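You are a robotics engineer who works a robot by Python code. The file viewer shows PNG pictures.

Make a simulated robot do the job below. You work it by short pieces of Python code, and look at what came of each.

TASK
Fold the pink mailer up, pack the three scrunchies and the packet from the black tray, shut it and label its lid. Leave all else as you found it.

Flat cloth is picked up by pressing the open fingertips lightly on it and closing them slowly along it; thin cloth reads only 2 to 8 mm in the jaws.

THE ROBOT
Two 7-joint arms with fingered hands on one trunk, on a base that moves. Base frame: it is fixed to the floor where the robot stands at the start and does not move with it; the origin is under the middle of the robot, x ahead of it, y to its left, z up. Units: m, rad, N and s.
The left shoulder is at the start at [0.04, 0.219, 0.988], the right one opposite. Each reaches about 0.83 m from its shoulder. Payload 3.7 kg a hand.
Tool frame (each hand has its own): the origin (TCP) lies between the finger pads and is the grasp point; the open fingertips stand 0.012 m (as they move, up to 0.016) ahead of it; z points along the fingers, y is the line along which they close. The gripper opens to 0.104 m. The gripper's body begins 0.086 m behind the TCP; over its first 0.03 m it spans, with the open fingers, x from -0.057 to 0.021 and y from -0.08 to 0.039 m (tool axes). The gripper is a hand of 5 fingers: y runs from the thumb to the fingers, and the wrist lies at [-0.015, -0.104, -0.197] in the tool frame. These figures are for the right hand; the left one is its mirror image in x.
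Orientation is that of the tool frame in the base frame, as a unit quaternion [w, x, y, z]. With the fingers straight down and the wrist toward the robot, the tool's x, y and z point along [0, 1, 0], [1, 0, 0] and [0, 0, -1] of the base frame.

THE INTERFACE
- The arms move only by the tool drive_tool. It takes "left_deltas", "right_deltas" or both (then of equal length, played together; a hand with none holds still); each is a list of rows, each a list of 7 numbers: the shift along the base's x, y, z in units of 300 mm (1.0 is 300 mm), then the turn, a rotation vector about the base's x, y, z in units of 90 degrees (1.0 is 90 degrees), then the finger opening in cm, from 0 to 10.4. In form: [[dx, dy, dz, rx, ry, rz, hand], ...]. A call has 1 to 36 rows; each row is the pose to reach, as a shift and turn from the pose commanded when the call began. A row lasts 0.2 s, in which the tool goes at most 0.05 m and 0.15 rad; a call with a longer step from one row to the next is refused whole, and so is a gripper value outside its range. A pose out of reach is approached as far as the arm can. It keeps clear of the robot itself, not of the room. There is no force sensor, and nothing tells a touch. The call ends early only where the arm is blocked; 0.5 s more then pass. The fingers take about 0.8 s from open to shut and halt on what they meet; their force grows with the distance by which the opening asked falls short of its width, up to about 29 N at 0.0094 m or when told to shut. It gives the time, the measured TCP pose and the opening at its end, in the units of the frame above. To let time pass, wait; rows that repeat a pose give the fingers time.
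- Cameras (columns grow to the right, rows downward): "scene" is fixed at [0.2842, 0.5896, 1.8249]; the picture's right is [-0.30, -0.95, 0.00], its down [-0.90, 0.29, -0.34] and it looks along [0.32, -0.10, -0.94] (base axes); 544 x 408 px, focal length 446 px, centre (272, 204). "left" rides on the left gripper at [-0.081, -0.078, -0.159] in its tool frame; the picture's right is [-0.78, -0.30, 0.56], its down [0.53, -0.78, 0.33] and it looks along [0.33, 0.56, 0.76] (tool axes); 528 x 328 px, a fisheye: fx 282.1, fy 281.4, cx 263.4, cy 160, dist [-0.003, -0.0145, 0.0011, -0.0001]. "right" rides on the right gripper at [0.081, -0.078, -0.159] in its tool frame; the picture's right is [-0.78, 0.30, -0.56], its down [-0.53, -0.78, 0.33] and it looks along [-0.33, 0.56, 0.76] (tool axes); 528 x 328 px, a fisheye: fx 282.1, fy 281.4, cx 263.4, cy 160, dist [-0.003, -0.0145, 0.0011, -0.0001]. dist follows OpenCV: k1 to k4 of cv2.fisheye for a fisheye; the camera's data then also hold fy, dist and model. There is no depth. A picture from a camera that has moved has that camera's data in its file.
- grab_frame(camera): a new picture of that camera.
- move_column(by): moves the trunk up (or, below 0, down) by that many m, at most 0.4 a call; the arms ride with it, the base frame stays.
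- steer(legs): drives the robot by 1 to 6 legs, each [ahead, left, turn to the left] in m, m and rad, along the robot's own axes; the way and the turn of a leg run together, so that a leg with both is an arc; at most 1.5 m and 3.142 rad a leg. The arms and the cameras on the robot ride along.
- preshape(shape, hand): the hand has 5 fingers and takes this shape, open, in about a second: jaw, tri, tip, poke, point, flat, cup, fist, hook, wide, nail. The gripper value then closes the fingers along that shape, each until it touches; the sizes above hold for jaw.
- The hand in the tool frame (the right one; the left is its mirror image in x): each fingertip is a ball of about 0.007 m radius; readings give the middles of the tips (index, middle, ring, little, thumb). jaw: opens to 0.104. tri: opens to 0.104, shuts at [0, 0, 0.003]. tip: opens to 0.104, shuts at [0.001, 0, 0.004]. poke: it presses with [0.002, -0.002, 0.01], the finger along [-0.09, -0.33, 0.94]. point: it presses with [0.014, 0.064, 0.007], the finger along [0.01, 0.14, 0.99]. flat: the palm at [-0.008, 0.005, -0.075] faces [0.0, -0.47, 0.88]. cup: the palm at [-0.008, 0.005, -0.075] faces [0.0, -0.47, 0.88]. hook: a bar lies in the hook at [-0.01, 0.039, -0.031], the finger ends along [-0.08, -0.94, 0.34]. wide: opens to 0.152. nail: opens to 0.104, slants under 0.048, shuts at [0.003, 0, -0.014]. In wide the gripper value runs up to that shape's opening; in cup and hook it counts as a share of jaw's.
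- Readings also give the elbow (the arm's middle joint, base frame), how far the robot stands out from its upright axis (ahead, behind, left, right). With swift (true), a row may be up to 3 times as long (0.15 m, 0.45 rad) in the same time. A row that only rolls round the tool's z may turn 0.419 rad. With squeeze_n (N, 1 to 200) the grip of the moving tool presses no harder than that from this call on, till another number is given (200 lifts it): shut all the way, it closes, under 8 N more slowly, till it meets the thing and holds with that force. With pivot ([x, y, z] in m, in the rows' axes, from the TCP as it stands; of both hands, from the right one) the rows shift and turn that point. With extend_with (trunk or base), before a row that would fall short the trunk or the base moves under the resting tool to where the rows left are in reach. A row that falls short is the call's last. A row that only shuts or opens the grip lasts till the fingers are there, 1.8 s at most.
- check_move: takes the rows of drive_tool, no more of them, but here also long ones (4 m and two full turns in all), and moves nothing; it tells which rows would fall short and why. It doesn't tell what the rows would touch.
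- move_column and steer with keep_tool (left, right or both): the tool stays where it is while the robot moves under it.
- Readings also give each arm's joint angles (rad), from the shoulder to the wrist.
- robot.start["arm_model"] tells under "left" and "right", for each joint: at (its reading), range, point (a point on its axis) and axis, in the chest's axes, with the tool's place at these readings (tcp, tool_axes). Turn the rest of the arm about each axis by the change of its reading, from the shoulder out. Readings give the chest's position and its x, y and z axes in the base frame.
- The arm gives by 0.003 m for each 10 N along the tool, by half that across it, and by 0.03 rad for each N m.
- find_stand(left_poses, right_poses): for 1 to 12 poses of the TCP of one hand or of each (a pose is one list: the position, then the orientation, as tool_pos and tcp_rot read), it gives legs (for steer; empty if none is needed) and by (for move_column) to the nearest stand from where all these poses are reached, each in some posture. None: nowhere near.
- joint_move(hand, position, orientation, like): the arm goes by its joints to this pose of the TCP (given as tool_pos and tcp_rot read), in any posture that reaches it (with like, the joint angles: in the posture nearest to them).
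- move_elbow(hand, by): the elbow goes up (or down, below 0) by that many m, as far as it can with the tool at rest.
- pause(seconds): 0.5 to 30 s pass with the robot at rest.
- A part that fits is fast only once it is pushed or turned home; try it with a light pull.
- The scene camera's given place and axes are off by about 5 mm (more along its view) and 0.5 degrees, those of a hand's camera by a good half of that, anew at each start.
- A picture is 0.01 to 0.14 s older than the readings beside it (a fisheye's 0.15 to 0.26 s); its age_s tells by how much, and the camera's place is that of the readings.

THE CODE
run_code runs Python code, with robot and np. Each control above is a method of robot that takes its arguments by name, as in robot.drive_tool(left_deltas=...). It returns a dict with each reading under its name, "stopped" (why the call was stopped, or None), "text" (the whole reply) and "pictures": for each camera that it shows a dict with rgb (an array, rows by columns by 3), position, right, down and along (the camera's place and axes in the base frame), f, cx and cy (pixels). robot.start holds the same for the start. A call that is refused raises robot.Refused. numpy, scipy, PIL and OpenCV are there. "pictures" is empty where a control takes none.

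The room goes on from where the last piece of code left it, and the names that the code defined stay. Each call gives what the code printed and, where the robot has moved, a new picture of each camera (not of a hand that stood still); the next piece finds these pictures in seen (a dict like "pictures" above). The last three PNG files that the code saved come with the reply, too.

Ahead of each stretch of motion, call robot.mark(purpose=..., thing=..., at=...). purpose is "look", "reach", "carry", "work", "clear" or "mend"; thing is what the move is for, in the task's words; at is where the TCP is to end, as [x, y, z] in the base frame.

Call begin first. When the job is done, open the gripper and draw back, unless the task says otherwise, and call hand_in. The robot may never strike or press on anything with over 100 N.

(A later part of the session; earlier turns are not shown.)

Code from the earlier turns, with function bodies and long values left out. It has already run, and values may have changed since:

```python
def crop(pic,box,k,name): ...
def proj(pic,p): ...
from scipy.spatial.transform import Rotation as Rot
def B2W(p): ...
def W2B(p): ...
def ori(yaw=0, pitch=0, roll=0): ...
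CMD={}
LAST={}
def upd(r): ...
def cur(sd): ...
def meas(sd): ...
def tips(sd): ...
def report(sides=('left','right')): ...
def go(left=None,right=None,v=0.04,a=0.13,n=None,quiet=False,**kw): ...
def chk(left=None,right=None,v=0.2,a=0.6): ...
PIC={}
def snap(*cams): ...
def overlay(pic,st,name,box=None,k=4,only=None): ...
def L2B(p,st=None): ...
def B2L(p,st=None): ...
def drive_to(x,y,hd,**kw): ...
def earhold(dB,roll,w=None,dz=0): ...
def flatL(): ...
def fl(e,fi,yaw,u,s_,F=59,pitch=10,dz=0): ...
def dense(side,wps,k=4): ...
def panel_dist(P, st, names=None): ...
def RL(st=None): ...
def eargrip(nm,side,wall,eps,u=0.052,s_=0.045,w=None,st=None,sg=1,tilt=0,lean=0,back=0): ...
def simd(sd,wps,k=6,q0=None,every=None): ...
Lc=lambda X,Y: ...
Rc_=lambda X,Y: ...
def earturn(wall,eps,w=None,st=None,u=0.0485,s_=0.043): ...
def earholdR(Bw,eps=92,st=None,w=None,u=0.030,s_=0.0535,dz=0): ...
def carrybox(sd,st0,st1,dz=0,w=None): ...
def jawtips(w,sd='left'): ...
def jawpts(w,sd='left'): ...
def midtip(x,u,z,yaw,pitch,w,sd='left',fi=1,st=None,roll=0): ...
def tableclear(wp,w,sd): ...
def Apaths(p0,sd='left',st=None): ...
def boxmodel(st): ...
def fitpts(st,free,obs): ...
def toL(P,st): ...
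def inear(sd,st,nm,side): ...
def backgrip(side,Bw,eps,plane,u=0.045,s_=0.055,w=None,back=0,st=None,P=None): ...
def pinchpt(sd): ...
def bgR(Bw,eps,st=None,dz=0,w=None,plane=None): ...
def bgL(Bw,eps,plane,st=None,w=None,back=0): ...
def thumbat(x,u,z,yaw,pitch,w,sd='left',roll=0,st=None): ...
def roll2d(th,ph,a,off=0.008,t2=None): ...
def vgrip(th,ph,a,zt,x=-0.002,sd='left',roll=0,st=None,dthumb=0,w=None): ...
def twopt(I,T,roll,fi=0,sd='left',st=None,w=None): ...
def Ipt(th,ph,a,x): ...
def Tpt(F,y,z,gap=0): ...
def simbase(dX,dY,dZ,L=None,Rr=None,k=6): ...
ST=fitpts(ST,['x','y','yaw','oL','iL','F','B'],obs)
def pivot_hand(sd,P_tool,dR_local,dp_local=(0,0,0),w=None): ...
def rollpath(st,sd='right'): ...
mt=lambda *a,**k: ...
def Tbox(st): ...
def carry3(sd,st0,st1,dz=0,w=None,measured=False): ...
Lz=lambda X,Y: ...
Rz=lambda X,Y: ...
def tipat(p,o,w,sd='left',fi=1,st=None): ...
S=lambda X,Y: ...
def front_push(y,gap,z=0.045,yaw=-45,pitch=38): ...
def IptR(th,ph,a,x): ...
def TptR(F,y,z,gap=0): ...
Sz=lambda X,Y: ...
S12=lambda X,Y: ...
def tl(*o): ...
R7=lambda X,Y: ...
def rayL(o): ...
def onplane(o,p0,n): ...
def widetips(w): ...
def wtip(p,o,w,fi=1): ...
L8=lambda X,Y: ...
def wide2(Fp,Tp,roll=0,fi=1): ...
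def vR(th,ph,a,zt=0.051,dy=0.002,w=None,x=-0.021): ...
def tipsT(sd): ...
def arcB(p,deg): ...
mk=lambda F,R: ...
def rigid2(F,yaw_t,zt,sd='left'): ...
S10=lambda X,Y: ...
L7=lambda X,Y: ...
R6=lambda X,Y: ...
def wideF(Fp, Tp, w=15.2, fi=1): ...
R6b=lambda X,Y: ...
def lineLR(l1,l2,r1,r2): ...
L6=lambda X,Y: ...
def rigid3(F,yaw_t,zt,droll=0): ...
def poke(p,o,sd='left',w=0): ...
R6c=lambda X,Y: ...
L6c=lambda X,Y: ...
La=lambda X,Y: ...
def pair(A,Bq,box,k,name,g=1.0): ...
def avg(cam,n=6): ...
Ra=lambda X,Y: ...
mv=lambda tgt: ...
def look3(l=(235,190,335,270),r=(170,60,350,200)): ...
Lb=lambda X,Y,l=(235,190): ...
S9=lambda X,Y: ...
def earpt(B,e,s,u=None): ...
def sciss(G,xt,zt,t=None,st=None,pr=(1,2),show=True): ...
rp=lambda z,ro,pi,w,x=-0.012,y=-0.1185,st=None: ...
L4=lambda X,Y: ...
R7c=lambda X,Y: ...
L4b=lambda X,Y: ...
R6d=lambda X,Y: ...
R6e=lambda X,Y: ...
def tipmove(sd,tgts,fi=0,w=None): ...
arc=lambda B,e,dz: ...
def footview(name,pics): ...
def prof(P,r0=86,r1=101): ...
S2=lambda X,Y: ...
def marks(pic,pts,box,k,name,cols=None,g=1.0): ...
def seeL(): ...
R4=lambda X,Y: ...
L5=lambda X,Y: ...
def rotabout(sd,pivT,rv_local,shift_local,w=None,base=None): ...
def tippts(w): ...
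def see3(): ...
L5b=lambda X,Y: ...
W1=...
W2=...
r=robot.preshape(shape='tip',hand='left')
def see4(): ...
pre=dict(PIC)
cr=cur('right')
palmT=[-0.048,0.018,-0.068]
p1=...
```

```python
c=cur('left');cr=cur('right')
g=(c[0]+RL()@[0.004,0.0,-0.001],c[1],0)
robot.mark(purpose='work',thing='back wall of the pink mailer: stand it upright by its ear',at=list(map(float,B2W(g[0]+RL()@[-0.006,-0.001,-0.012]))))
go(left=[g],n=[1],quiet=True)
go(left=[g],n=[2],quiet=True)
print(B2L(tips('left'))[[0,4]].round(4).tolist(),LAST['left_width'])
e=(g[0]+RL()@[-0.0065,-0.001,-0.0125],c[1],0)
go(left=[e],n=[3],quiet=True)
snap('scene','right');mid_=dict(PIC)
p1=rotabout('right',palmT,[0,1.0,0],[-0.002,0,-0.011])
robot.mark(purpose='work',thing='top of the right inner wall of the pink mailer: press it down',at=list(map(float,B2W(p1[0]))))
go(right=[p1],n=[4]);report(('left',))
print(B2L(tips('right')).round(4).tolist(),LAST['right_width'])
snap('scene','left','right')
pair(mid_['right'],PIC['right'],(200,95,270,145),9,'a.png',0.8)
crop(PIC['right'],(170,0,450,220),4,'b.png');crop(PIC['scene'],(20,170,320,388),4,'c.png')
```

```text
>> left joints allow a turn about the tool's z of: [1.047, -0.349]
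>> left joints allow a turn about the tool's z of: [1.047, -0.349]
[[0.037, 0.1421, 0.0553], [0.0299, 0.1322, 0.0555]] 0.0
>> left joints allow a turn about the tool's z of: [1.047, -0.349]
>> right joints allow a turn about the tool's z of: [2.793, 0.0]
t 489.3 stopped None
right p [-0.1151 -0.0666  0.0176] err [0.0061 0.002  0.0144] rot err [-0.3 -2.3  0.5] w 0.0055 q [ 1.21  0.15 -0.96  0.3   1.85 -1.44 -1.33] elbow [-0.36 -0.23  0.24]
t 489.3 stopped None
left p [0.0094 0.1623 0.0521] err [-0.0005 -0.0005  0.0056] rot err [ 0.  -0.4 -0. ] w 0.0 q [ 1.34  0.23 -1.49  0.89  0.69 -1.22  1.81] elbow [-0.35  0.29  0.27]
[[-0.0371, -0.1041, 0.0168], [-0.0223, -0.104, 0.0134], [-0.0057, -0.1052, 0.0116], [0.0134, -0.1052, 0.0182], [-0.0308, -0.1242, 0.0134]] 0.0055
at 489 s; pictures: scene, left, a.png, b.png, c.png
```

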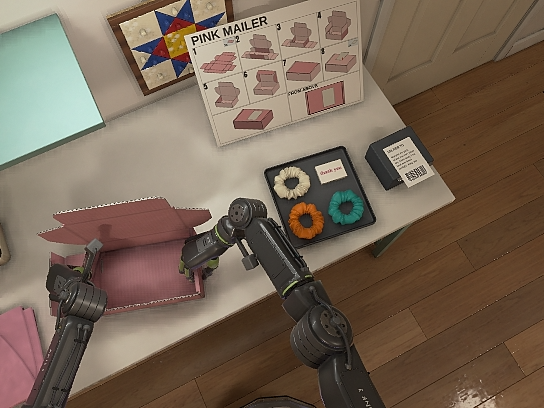

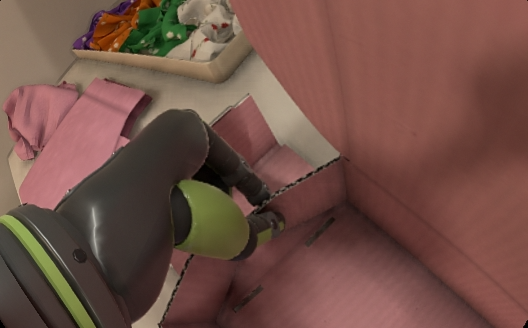

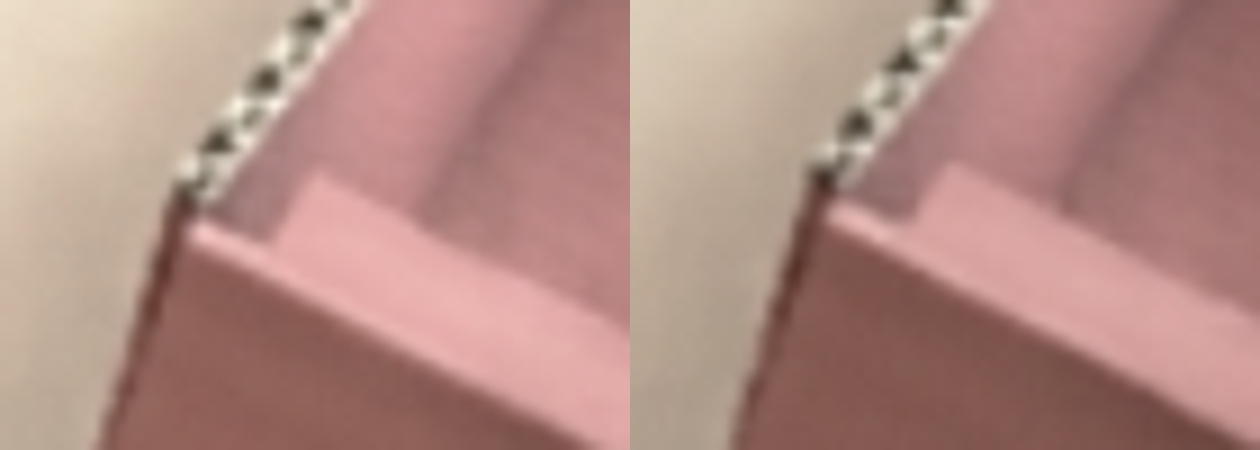

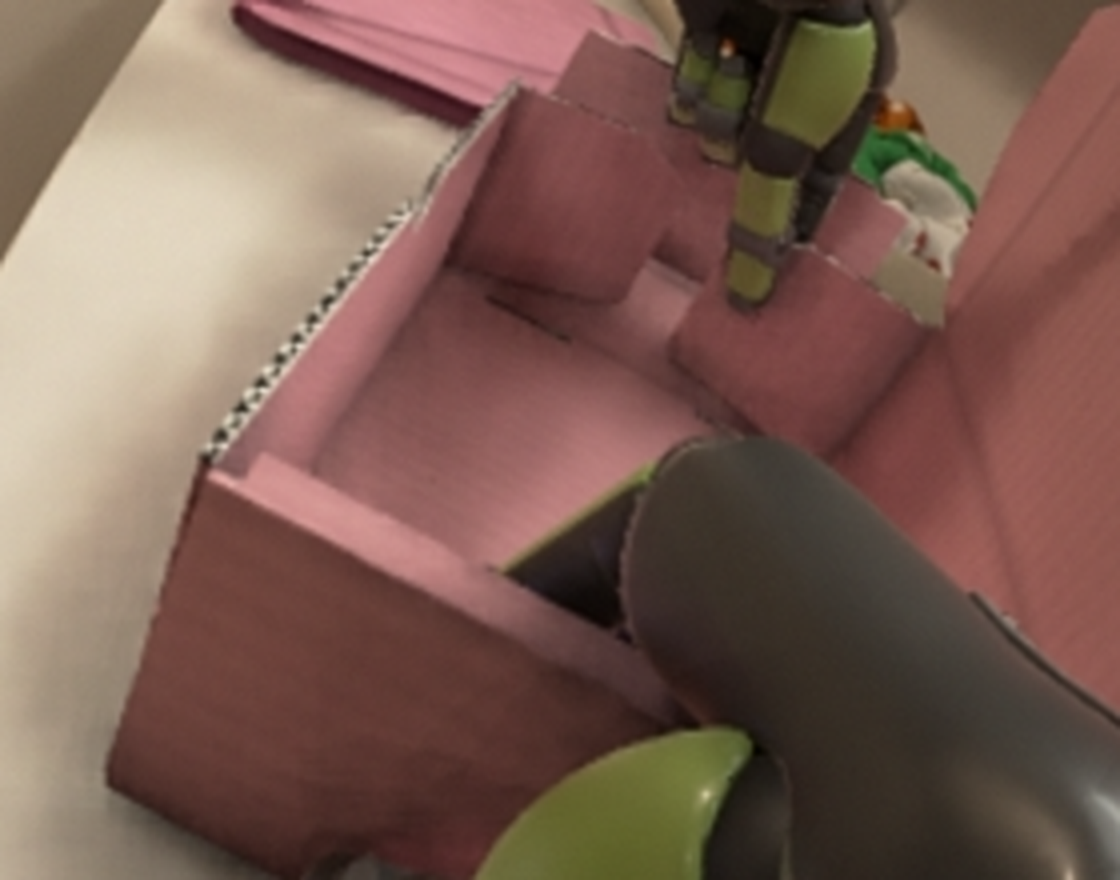

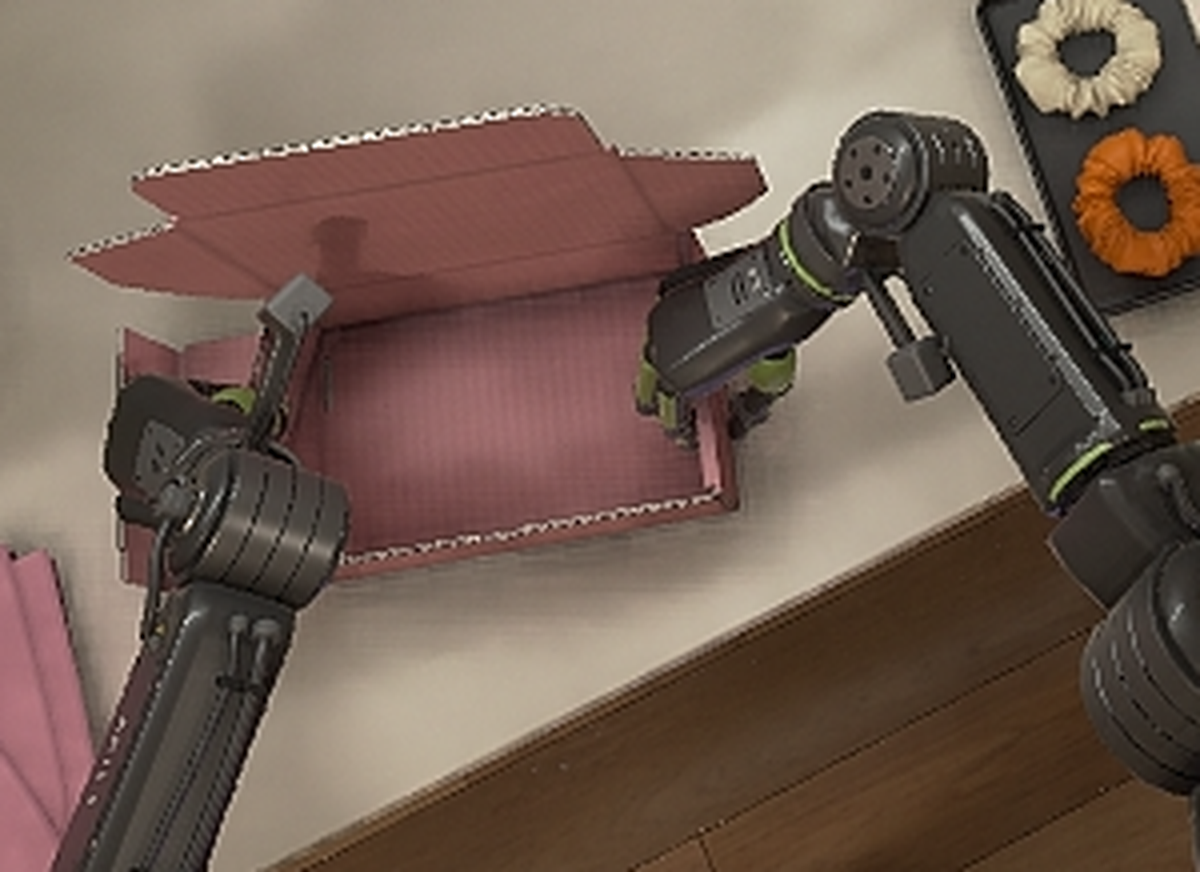

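```python
from scipy.ndimage import map_coordinates
def spine_prof(P,x0=222,y0=124,name=None):
    g=P['rgb'].astype(float)[:,:,1]
    d=np.array([np.cos(np.radians(27)),np.sin(np.radians(27))]);n=np.array([d[1],-d[0]])
    ts=np.arange(-8,24,0.25);out=[]
    for s0,s1 in ((12,20),(24,36),(40,55)):
        pr=np.mean([map_coordinates(g,[y0+d[1]*s+n[1]*ts,x0+d[0]*s+n[0]*ts],order=3) for s in np.arange(s0,s1,1.)],0)
        gr=np.gradient(pr);i=np.argmax(gr);j=i+16+np.argmin(gr[i+16:])
        def sub(k):
            a,b,c=gr[k-1:k+2];return ts[k]+0.25*0.5*(a-c)/(a-2*b+c)
        out.append((round(sub(i),2),round(sub(j),2),round(sub(j)-sub(i),2)))
    return out
for nm,P in (('pre',pre),('mid',mid_),('now',PIC)):
    print(nm,[tuple(map(float,o)) for o in spine_prof(P['right'])],B2L(W2B(P['right']['position'])).round(4))
obs=[S(177,222)+('lid',2),S(620,152)+('lid',3),S(688,230)+('B',3),S(740,510)+('base',0),S(318,329)+('base',2),
(PIC['right'],170+107/4-.5,783/4-.5)+('base',0),(PIC['right'],170+209/4-.5,472/4-.5)+('oR',3),(PIC['right'],170+208/4-.5,458/4-.5)+('F',3),(PIC['right'],170+518/4-.5,84/4-.5)+('F',2),(PIC['right'],170+938/4-.5,325/4-.5)+('B',2),(PIC['right'],170+668/4-.5,352/4-.5)+('eBL',1),(PIC['right'],170+445/4-.5,266/4-.5)+('base',3)]
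s3=fitpts(dict(ST,z=0.003),['x','y','yaw','B','F','eBL','lid','oR'],obs)
for tilt in (25,20,15,10,5,0):
    t=np.radians(tilt);o=np.array([-0.06,-0.1195,0.0795]);dv=np.array([0,np.cos(t),np.sin(t)]);nv=np.array([0,-np.sin(t),np.cos(t)])
    a=o+[0,-0.00125,0];b=o+dv*0.0065+nv*0.00125
    A_,B_,C_=[np.array(proj(PIC['right'],B2W(L2B(q,s3)))) for q in (a,b,a+[0.01,0,0])]
    d=(C_-A_)/np.linalg.norm(C_-A_);print(tilt,round(float((B_-A_)@[d[1],-d[0]]),2))
```

```text
pre [(2.22, 15.39, 13.16), (1.99, 15.35, 13.36), (1.95, 12.08, 10.13)] [-0.057  -0.229   0.1769]
mid [(2.0, 14.91, 12.9), (1.86, 14.83, 12.96), (1.79, 14.9, 13.1)] [-0.0582 -0.2287  0.1764]
now [(4.17, 16.27, 12.1), (4.11, 16.05, 11.94), (3.6, 16.13, 12.53)] [-0.0561 -0.2305  0.1755]
{'x': -0.051, 'y': 0.0373, 'yaw': -16.8464, 'B': 89.8795, 'F': 88.6443, 'eBL': 69.4463, 'lid': 1.47, 'oR': 89.5464} res [-0.2  0.4 -1.4 -0.2 -0.8 -0.4  0.2  0.1  0.7 -0.1 -0.  -1.9  0.3  0.2 -0.5  0.7  0.3  0.2 -0.5  0.9  0.6  1.1 -2.7  1.2]
25 13.54
20 13.19
15 12.75
10 12.24
5 11.65
0 10.99
at 489 s; pictures: none, as the robot has not moved
```

```python
ST.update({k:v for k,v in s3.items() if k not in('z','rx','ry')});s2=dict(ST,z=0.003)
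cr=cur('right')
p2=(cr[0]+RL()@[-0.0018,0.001,-0.0045],cr[1],0)
simd('right',[p2]);chk(right=[p2])
go(right=[p2,p2],n=[2,1],squeeze_n=13)
print(B2L(tips('right')).round(4).tolist(),LAST['right_width'])
snap('scene','left','right');now2=dict(PIC)
print([tuple(map(float,o)) for o in spine_prof(PIC['right'])])
pair(mid_['right'],PIC['right'],(200,95,270,145),9,'a.png',0.8)
crop(PIC['right'],(170,0,450,220),4,'b.png');crop(PIC['scene'],(20,170,320,388),4,'c.png')
```

```text
right [-0.123 -0.067 -0.001] [ 1.22  0.08 -0.96  0.13  1.86 -1.45 -1.4 ] e 0.0011 elb [-0.36 -0.21  0.25] wr [-0.08 -0.22  0.16]
every row is in reach
right fingertips at the last pose, as now bent (base frame): [[0.507, 0.707, 0.757], [0.522, 0.706, 0.753], [0.538, 0.703, 0.75], [0.557, 0.7, 0.756], [0.51, 0.687, 0.754]]
>> right joints allow a turn about the tool's z of: [2.793, 0.0]
t 490.1 stopped None
right p [-0.1144 -0.0672  0.0181] err [0.0082 0.     0.0194] rot err [ 0.  -2.8  0.5] w 0.0061 q [ 1.22  0.13 -0.96  0.27  1.85 -1.44 -1.35] elbow [-0.36 -0.23  0.25]
[[-0.0382, -0.1084, 0.0182], [-0.0222, -0.1077, 0.0142], [-0.0052, -0.1074, 0.0124], [0.0126, -0.1071, 0.0199], [-0.0312, -0.1268, 0.0132]] 0.0061
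[(5.21, 17.01, 11.8), (5.07, 16.7, 11.62), (4.83, 16.71, 11.88)]
at 490 s; pictures: scene, a.png, b.png, c.png
```

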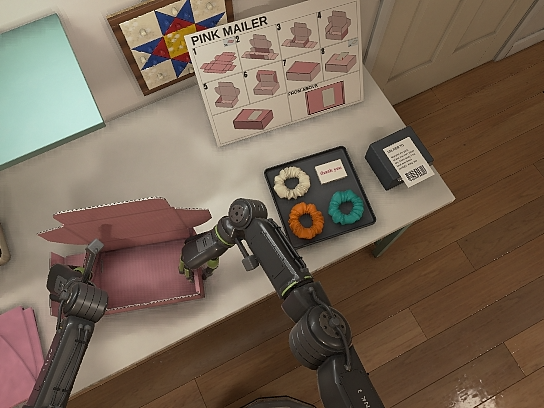

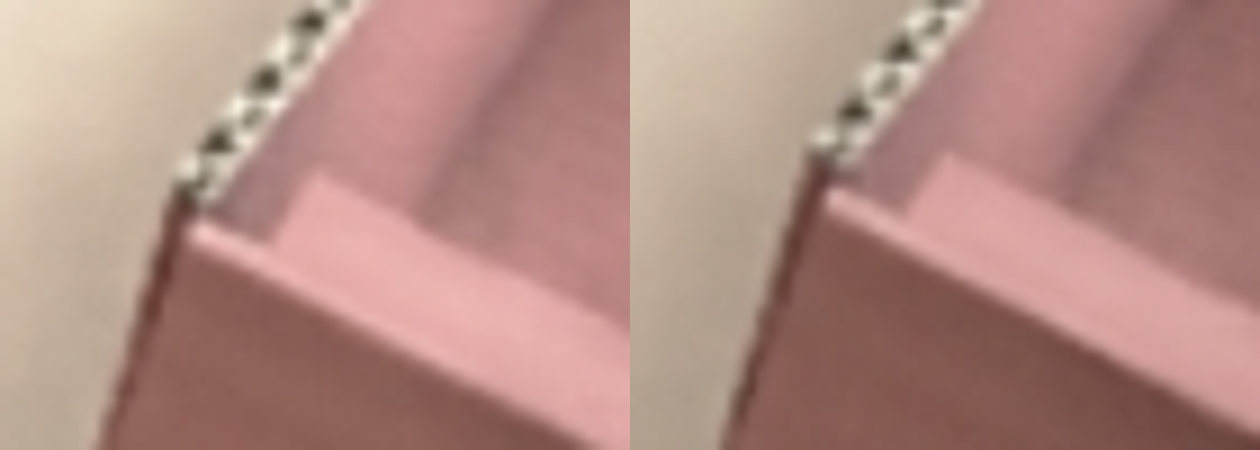

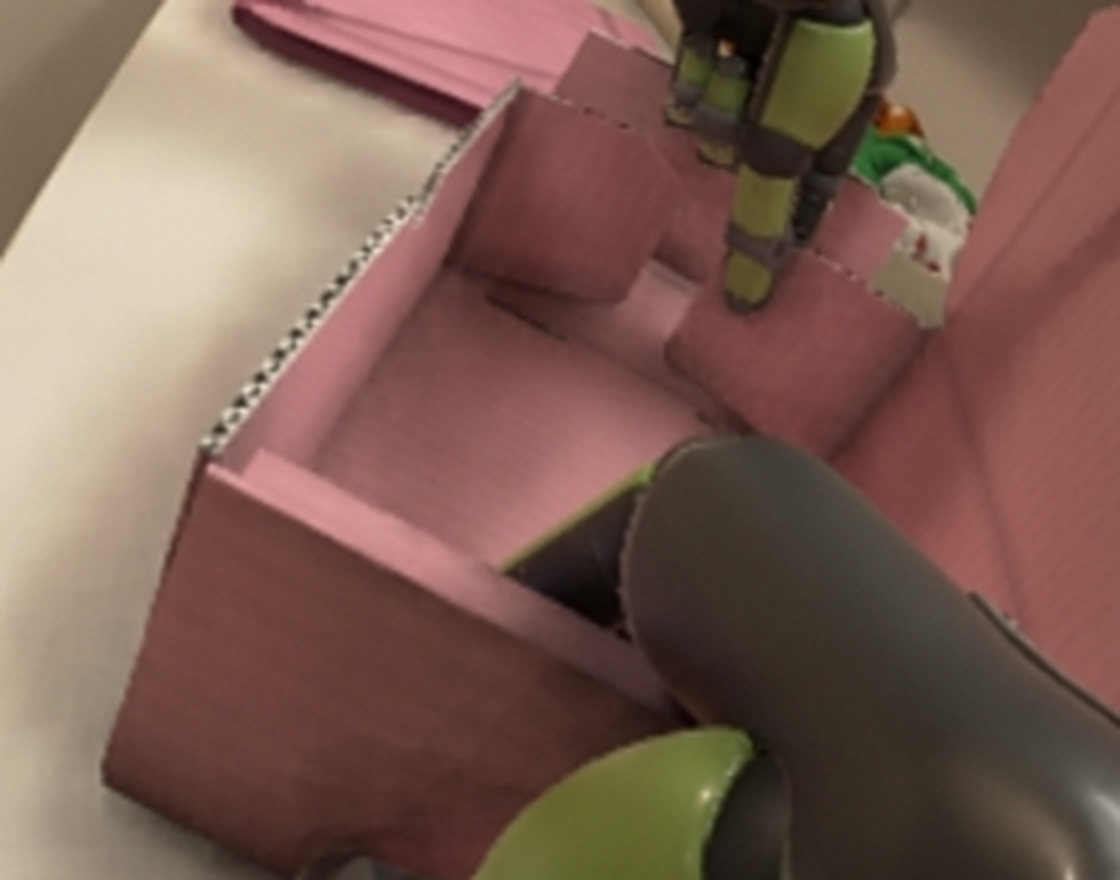

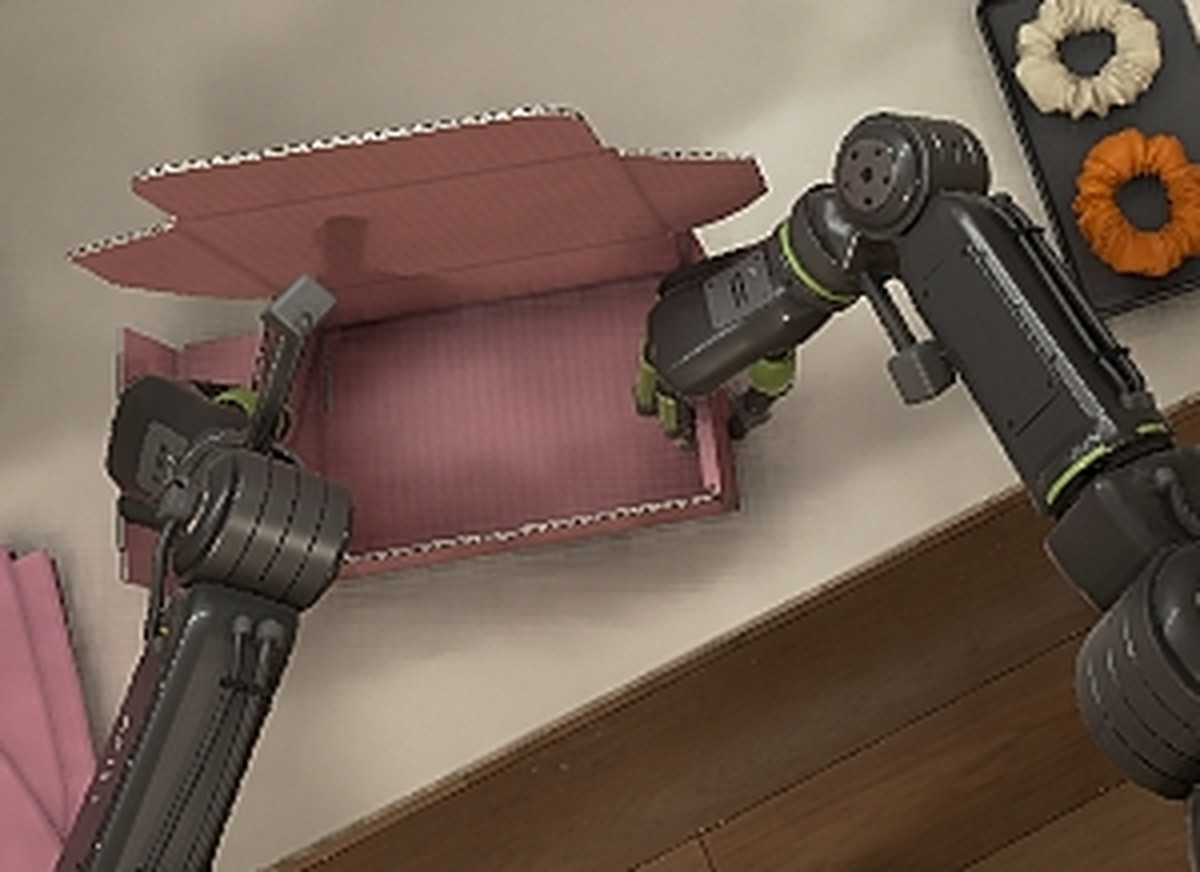

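```python
cr=cur('right')
go(right=[(cr[0],cr[1],1.3),(cr[0],cr[1],1.3)],n=[1,1])
print(B2L(tips('right')).round(4).tolist(),LAST['right_width'])
snap('scene','right');now3=dict(PIC)
print([tuple(map(float,o)) for o in spine_prof(PIC['right'])])
pair(now2['right'],PIC['right'],(200,95,270,145),9,'a.png',0.8)
crop(PIC['right'],(170,0,450,220),4,'b.png')
```

```text
>> right joints allow a turn about the tool's z of: [2.793, 0.0]
t 491.4 stopped None
right p [-0.1116 -0.0654  0.0165] err [0.011  0.0018 0.0178] rot err [-0.  -3.7  0.1] w 0.0129 q [ 1.21  0.14 -0.95  0.29  1.85 -1.42 -1.35] elbow [-0.36 -0.23  0.24]
[[-0.0363, -0.1015, 0.0168], [-0.0202, -0.1022, 0.0135], [-0.0015, -0.1049, 0.0131], [0.0157, -0.1021, 0.0192], [-0.03, -0.1284, 0.0118]] 0.0129
[(7.45, 17.07, 9.62), (7.19, 16.87, 9.68), (6.81, 16.46, 9.65)]
at 491 s; pictures: scene, right, a.png, b.png
```

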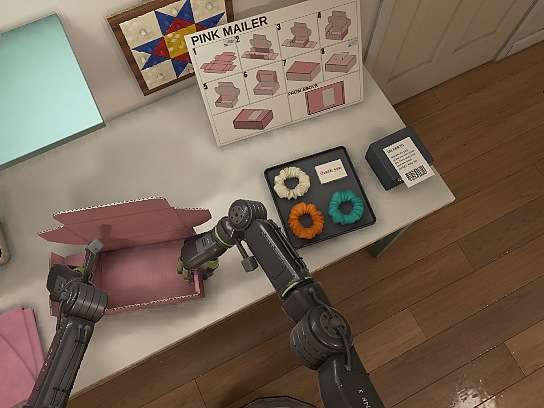

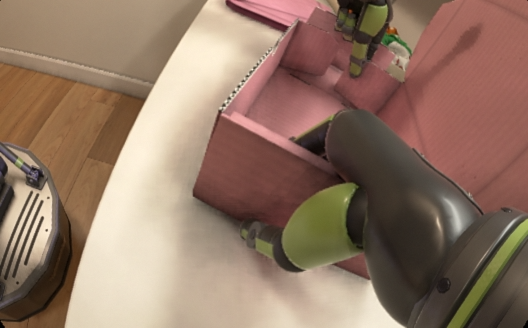

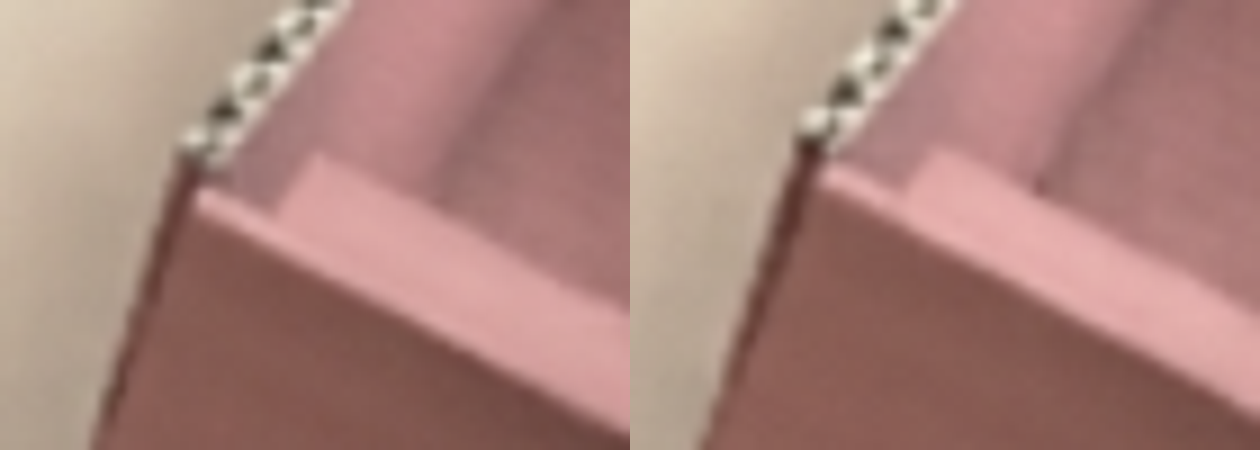

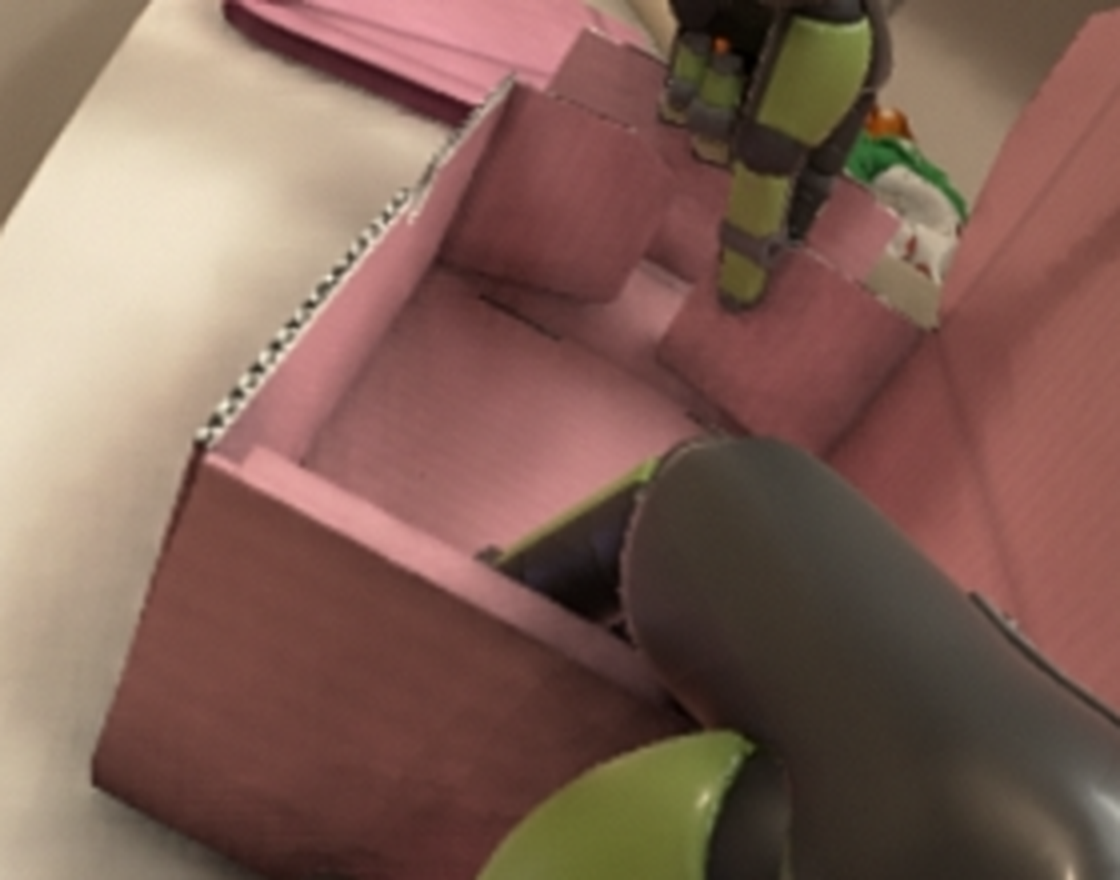

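```python
pm,Rm=meas('right')
robot.mark(purpose='work',thing='right wall of the pink mailer: check that its tabs hold',at=list(map(float,B2W(pm+[0,0,0.006]))))
go(right=[(pm,Rm,1.3),(pm+[0,0,0.006],Rm,1.7),(pm+[0,0,0.006],Rm,1.7)],n=[3,2,1])
print(B2L(tips('right')).round(4).tolist(),LAST['right_width'])
snap('scene','right');now4=dict(PIC)
print([tuple(map(float,o)) for o in spine_prof(PIC['right'],y0=128)])
pair(now3['right'],PIC['right'],(200,95,270,145),9,'a.png',0.8)
crop(PIC['right'],(170,0,450,220),4,'b.png');crop(PIC['scene'],(20,170,320,388),4,'c.png')
```

```text
>> right joints allow a turn about the tool's z of: [2.793, 0.0]
t 493.9 stopped None
right p [-0.1114 -0.0647  0.0222] err [ 0.0001  0.0007 -0.0003] rot err [-0.1  0.2  0.2] w 0.0191 q [ 1.18  0.2  -0.94  0.46  1.83 -1.4  -1.25] elbow [-0.37 -0.25  0.24]
[[-0.0361, -0.1001, 0.0233], [-0.0196, -0.0992, 0.0192], [-0.0035, -0.0971, 0.0187], [0.0154, -0.0947, 0.0262], [-0.0288, -0.1303, 0.0169]] 0.0191
[(2.09, 12.24, 10.15), (1.64, 12.01, 10.37), (0.9, 11.55, 10.65)]
at 494 s; pictures: scene, right, a.png, b.png, c.png
```

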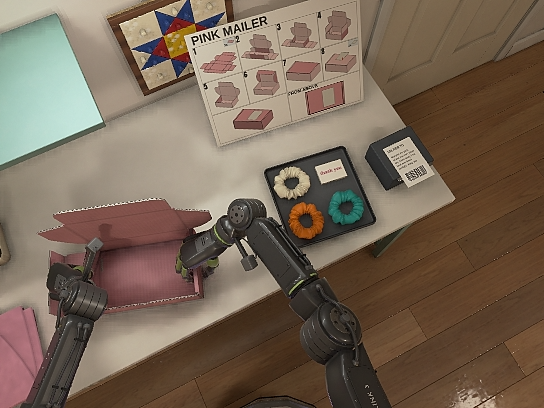

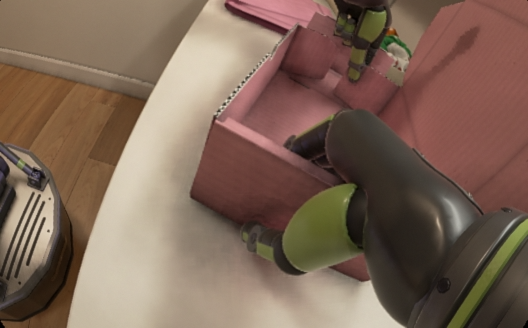

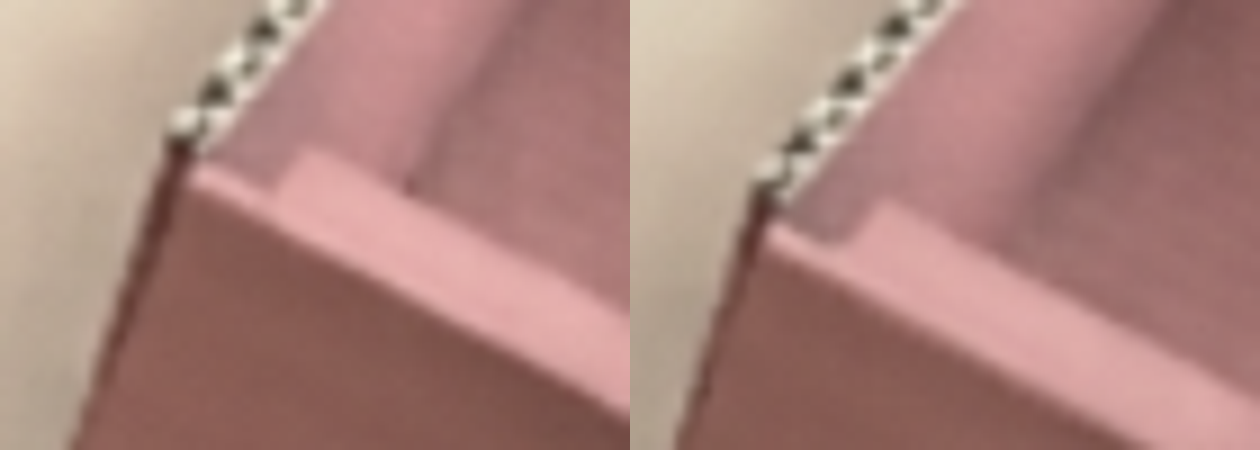

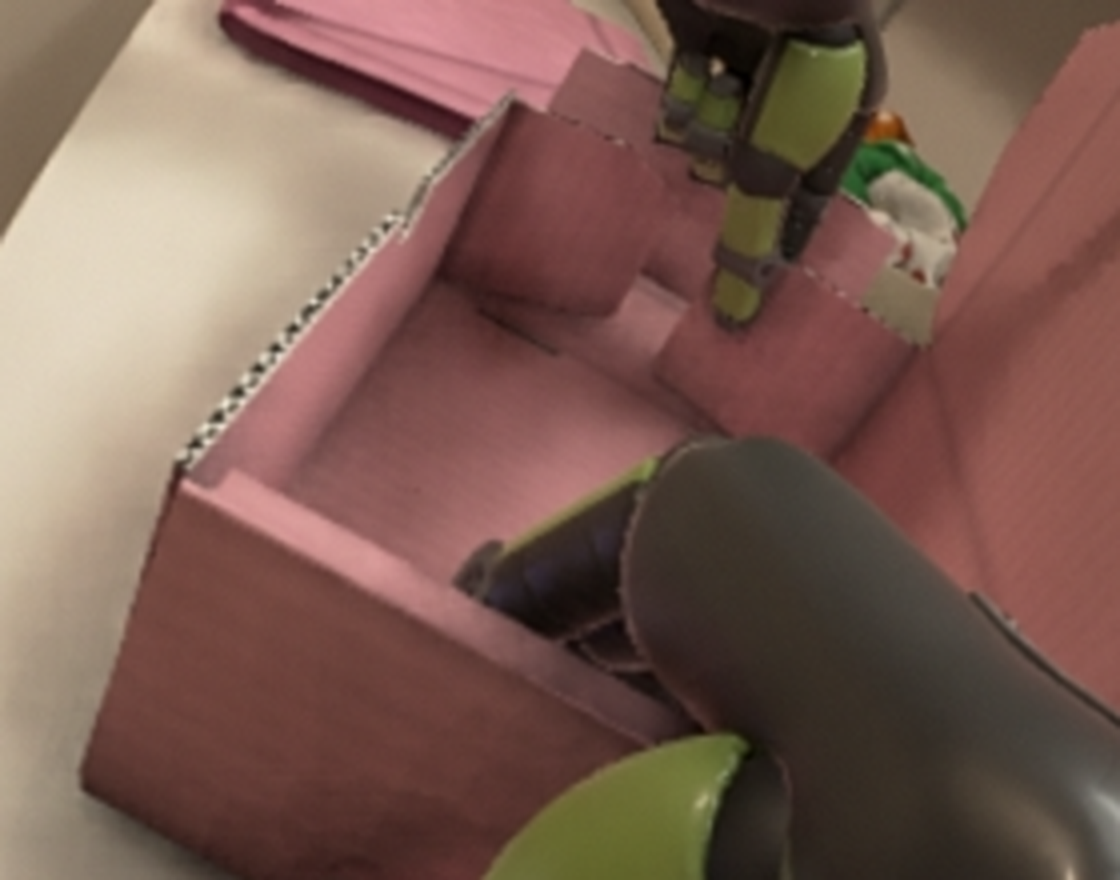

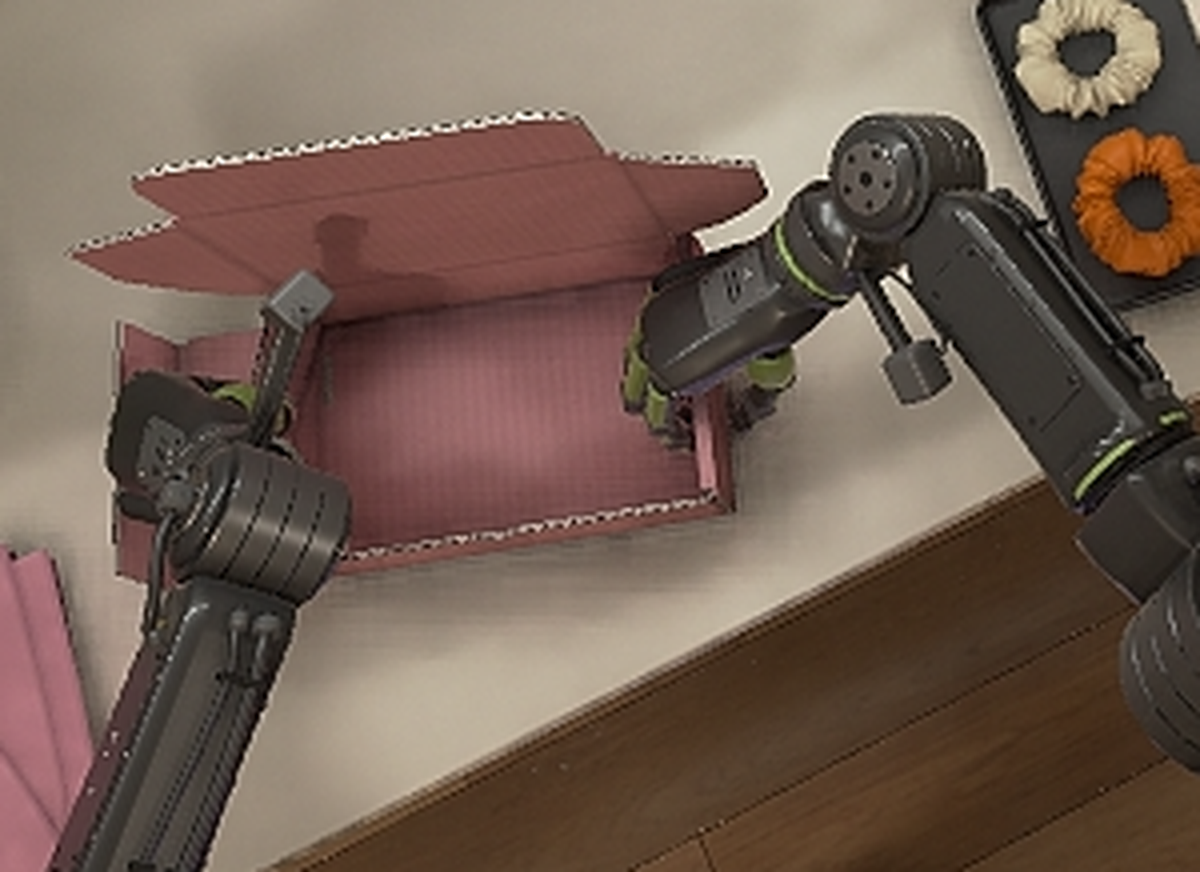

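```python
obs=[S(177,220)+('lid',2),S(618,156)+('lid',3),S(687,232)+('B',3),S(735,513)+('base',0),S(318,324)+('base',2),
(PIC['right'],170+82/4-.5,785/4-.5)+('base',0),(PIC['right'],170+182/4-.5,482/4-.5)+('oR',3),(PIC['right'],170+182/4-.5,466/4-.5)+('F',3),(PIC['right'],170+512/4-.5,97/4-.5)+('F',2),(PIC['right'],170+925/4-.5,345/4-.5)+('B',2),(PIC['right'],170+654/4-.5,372/4-.5)+('eBL',1),(PIC['right'],170+438/4-.5,278/4-.5)+('base',3)]
s3=fitpts(dict(ST,z=0.003),['x','y','yaw','B','F','eBL','lid','oR'],obs)
ST.update({k:v for k,v in s3.items() if k not in('z','rx','ry')});s2=dict(ST,z=0.003)
cl=cur('left');cr=cur('right');pr=B2L(cr[0]);print(pr,B2L(cl[0]))
R1=(L2B(pr+[0.006,0.001,0.035]),RL()@ori(93,9,8),3.0)
R2=(L2B([-0.03,-0.112,0.112]),RL()@ori(93,8,0),4.0)
Lu=(cl[0]+[0,0,0.005],cl[1],0)
robot.mark(purpose='clear',thing='right wall of the pink mailer',at=list(map(float,B2W(R2[0]))))
go(left=[Lu,Lu],right=[R1,R2],v=0.025,a=0.12,quiet=True)
pl=B2L(Lu[0]);piv=np.array([0,-0.05,0])
WL=[]
for a_ in (8,16):
    WL.append((L2B(piv+Rot.from_euler('z',a_,degrees=True).apply(pl-piv)),Rot.from_euler('z',a_*0.8,degrees=True).as_matrix()@cl[1],0))
simd('left',WL)
robot.mark(purpose='mend',thing='pink mailer: turn it back square',at=list(map(float,B2W(WL[-1][0]))))
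go(left=WL,n=[2,3])
snap('scene','left','right');see3();crop(PIC['right'],(0,0,528,328),2,'b.png')
```

```text
{'x': -0.0483, 'y': 0.0383, 'yaw': -17.942, 'B': 90.561, 'F': 88.4802, 'eBL': 70.8365, 'lid': 1.4641, 'oR': 89.1469} res [-0.4  0.1 -1.  -0.  -0.6 -0.5  0.  -0.4  0.5 -0.6 -0.2 -1.9  0.4  0.3 -0.4  0.5  0.2  0.4 -0.8  1.   0.5  0.8 -3.3  1.1]
[-0.0282 -0.1181  0.0225] [0.017  0.1363 0.0465]
>> left joints allow a turn about the tool's z of: [1.047, -0.349]
>> right joints allow a turn about the tool's z of: [3.316, -0.698]
left [-0.015  0.171  0.051] [ 1.33  0.3  -1.5   1.06  0.66 -1.36  1.97] e 0.0 elb [-0.36  0.31  0.27] wr [-0.13  0.12  0.24]
left [-0.04   0.176  0.051] [ 1.32  0.34 -1.49  1.18  0.65 -1.5   2.11] e 0.0 elb [-0.36  0.32  0.27] wr [-0.15  0.12  0.24]
>> left joints allow a turn about the tool's z of: [1.571, -0.873]
t 496.9 stopped None
left p [-0.0414  0.1776  0.0524] err [-0.0009  0.0012  0.0009] rot err [0.1 0.1 0.1] w 0.0 q [ 1.34  0.33 -1.52  1.18  0.67 -1.5   2.12] elbow [-0.36  0.32  0.27]
at 497 s; pictures: scene, right, left, a.png, c.png, b.png
```

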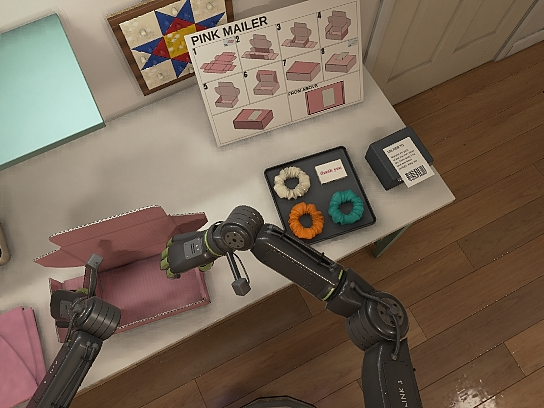

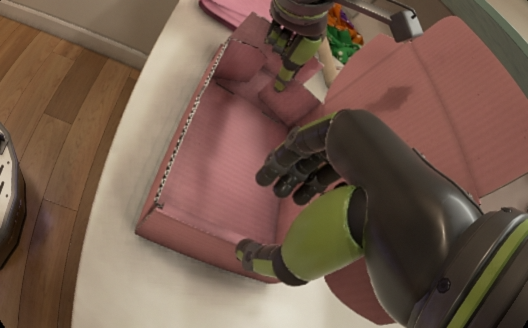

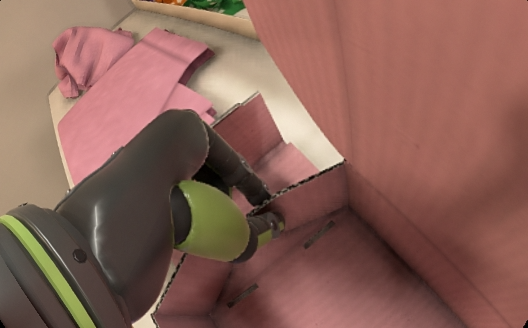

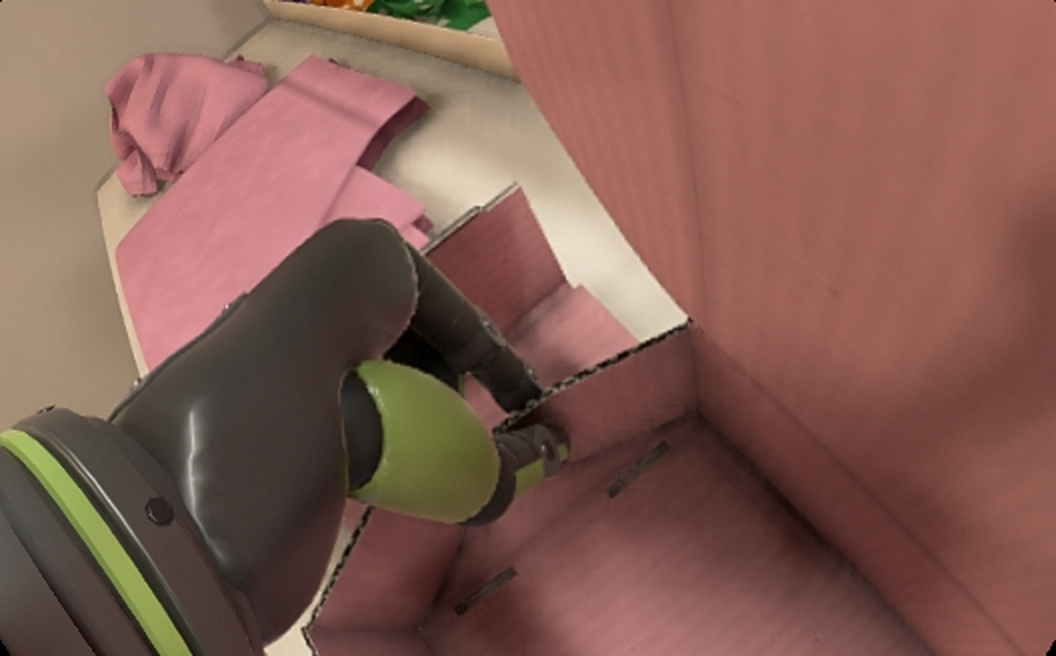

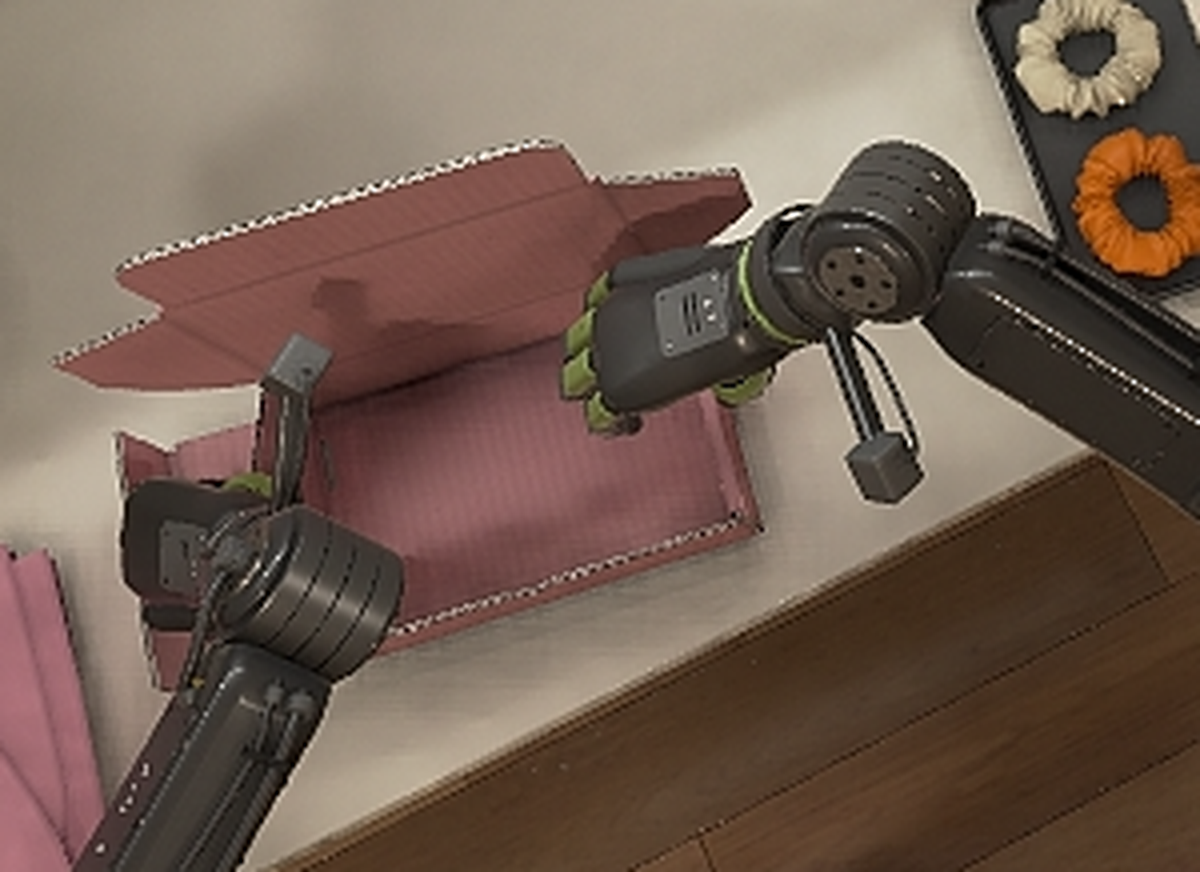

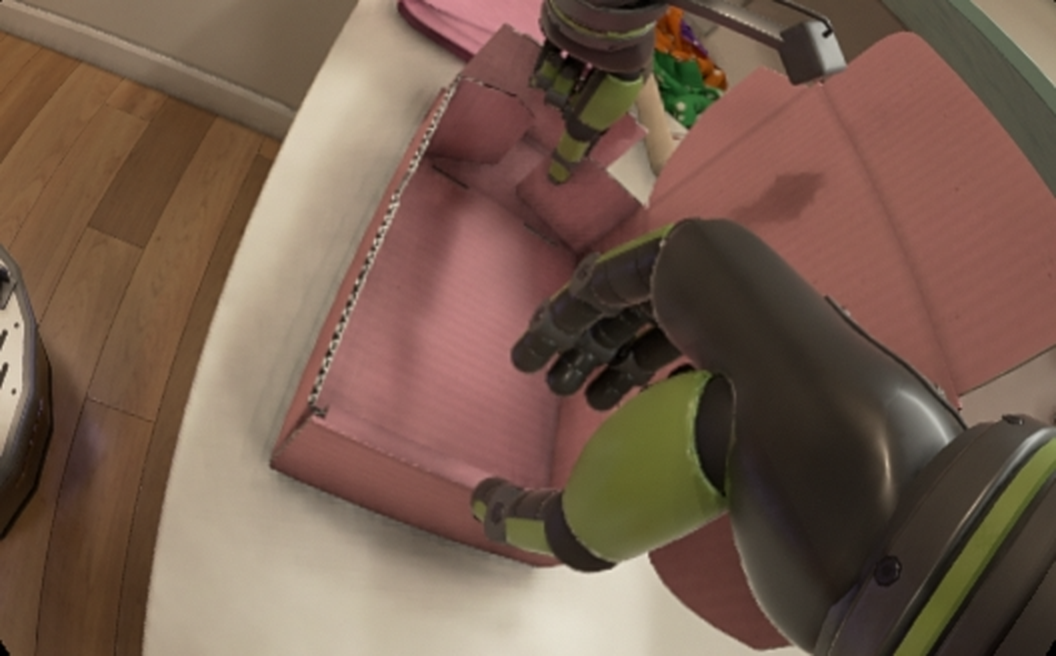

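```python
obs=[S(163,312)+('lid',2),S(596,183)+('lid',3),S(763,531)+('base',0),S(312,416)+('base',2),S(118,433)+('iL',2),S(158,688)+('iL',3),
Rc_(271,466)+('base',0),Rc_(309,411)+('oR',3),Rc_(458,79)+('F',2),Rc_(645,207)+('B',2),Rc_(518,194)+('eBL',1),Rc_(535,115)+('eFL',3),Rc_(497,163)+('eFL',1),Rc_(580,252)+('base',2),
Lc(690,320)+('B',2),Lc(697,410)+('base',2),Lc(428,630)+('base',3),Lc(305,630)+('F',2),Lc(517,183)+('iL',2),Lc(583,285)+('oL',2)]
s3=fitpts(dict(ST,z=0.003,yaw=-8,x=-0.08),['x','y','yaw','B','F','eBL','eFL','lid','oR','oL','iL'],obs)
ST.update({k:v for k,v in s3.items() if k not in('z','rx','ry')});s2=dict(ST,z=0.003)
overlay(PIC['scene'],s2,'a.png',(20,170,320,388),4)
print(B2L(boxmodel(s2)['iL']),B2L(boxmodel(s2)['oL']),boxmodel(s2)['base'])
```

```text
{'x': -0.0831, 'y': 0.0445, 'yaw': -9.1131, 'B': 89.781, 'F': 87.7077, 'eBL': 67.0193, 'eFL': 57.9668, 'lid': 0.0814, 'oR': 91.3072, 'oL': 6.7739, 'iL': 85.4625} res [ 0.  -0.   0.9 -0.2  0.2  0.8  0.2 -1.4  0.3 -0.1 -0.2  0.  -0.6 -0.1  3.6  0.7  0.   0.  -1.5  1.2 -0.1 -0.1 -2.2  1.5 -4.1  0.2 -2.5  3.7  1.
  0.9 -0.4 -3.4 -6.5 -2.3 -1.5 -0.   0.3 -0.5 -0.2  0.7]
[[-0.073   0.1987  0.0178]
 [ 0.073   0.1987  0.0178]
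 [ 0.0705  0.1959  0.0898]
 [-0.0705  0.1959  0.0898]] [[-0.0765  0.1195  0.004 ]
 [ 0.0765  0.1195  0.004 ]
 [ 0.0765  0.1945  0.0129]
 [-0.0765  0.1945  0.0129]] [[-0.1776 -0.0614  0.004 ]
 [-0.0265 -0.0856  0.004 ]
 [ 0.0114  0.1504  0.004 ]
 [-0.1397  0.1746  0.004 ]]
at 497 s; pictures: a.png
```

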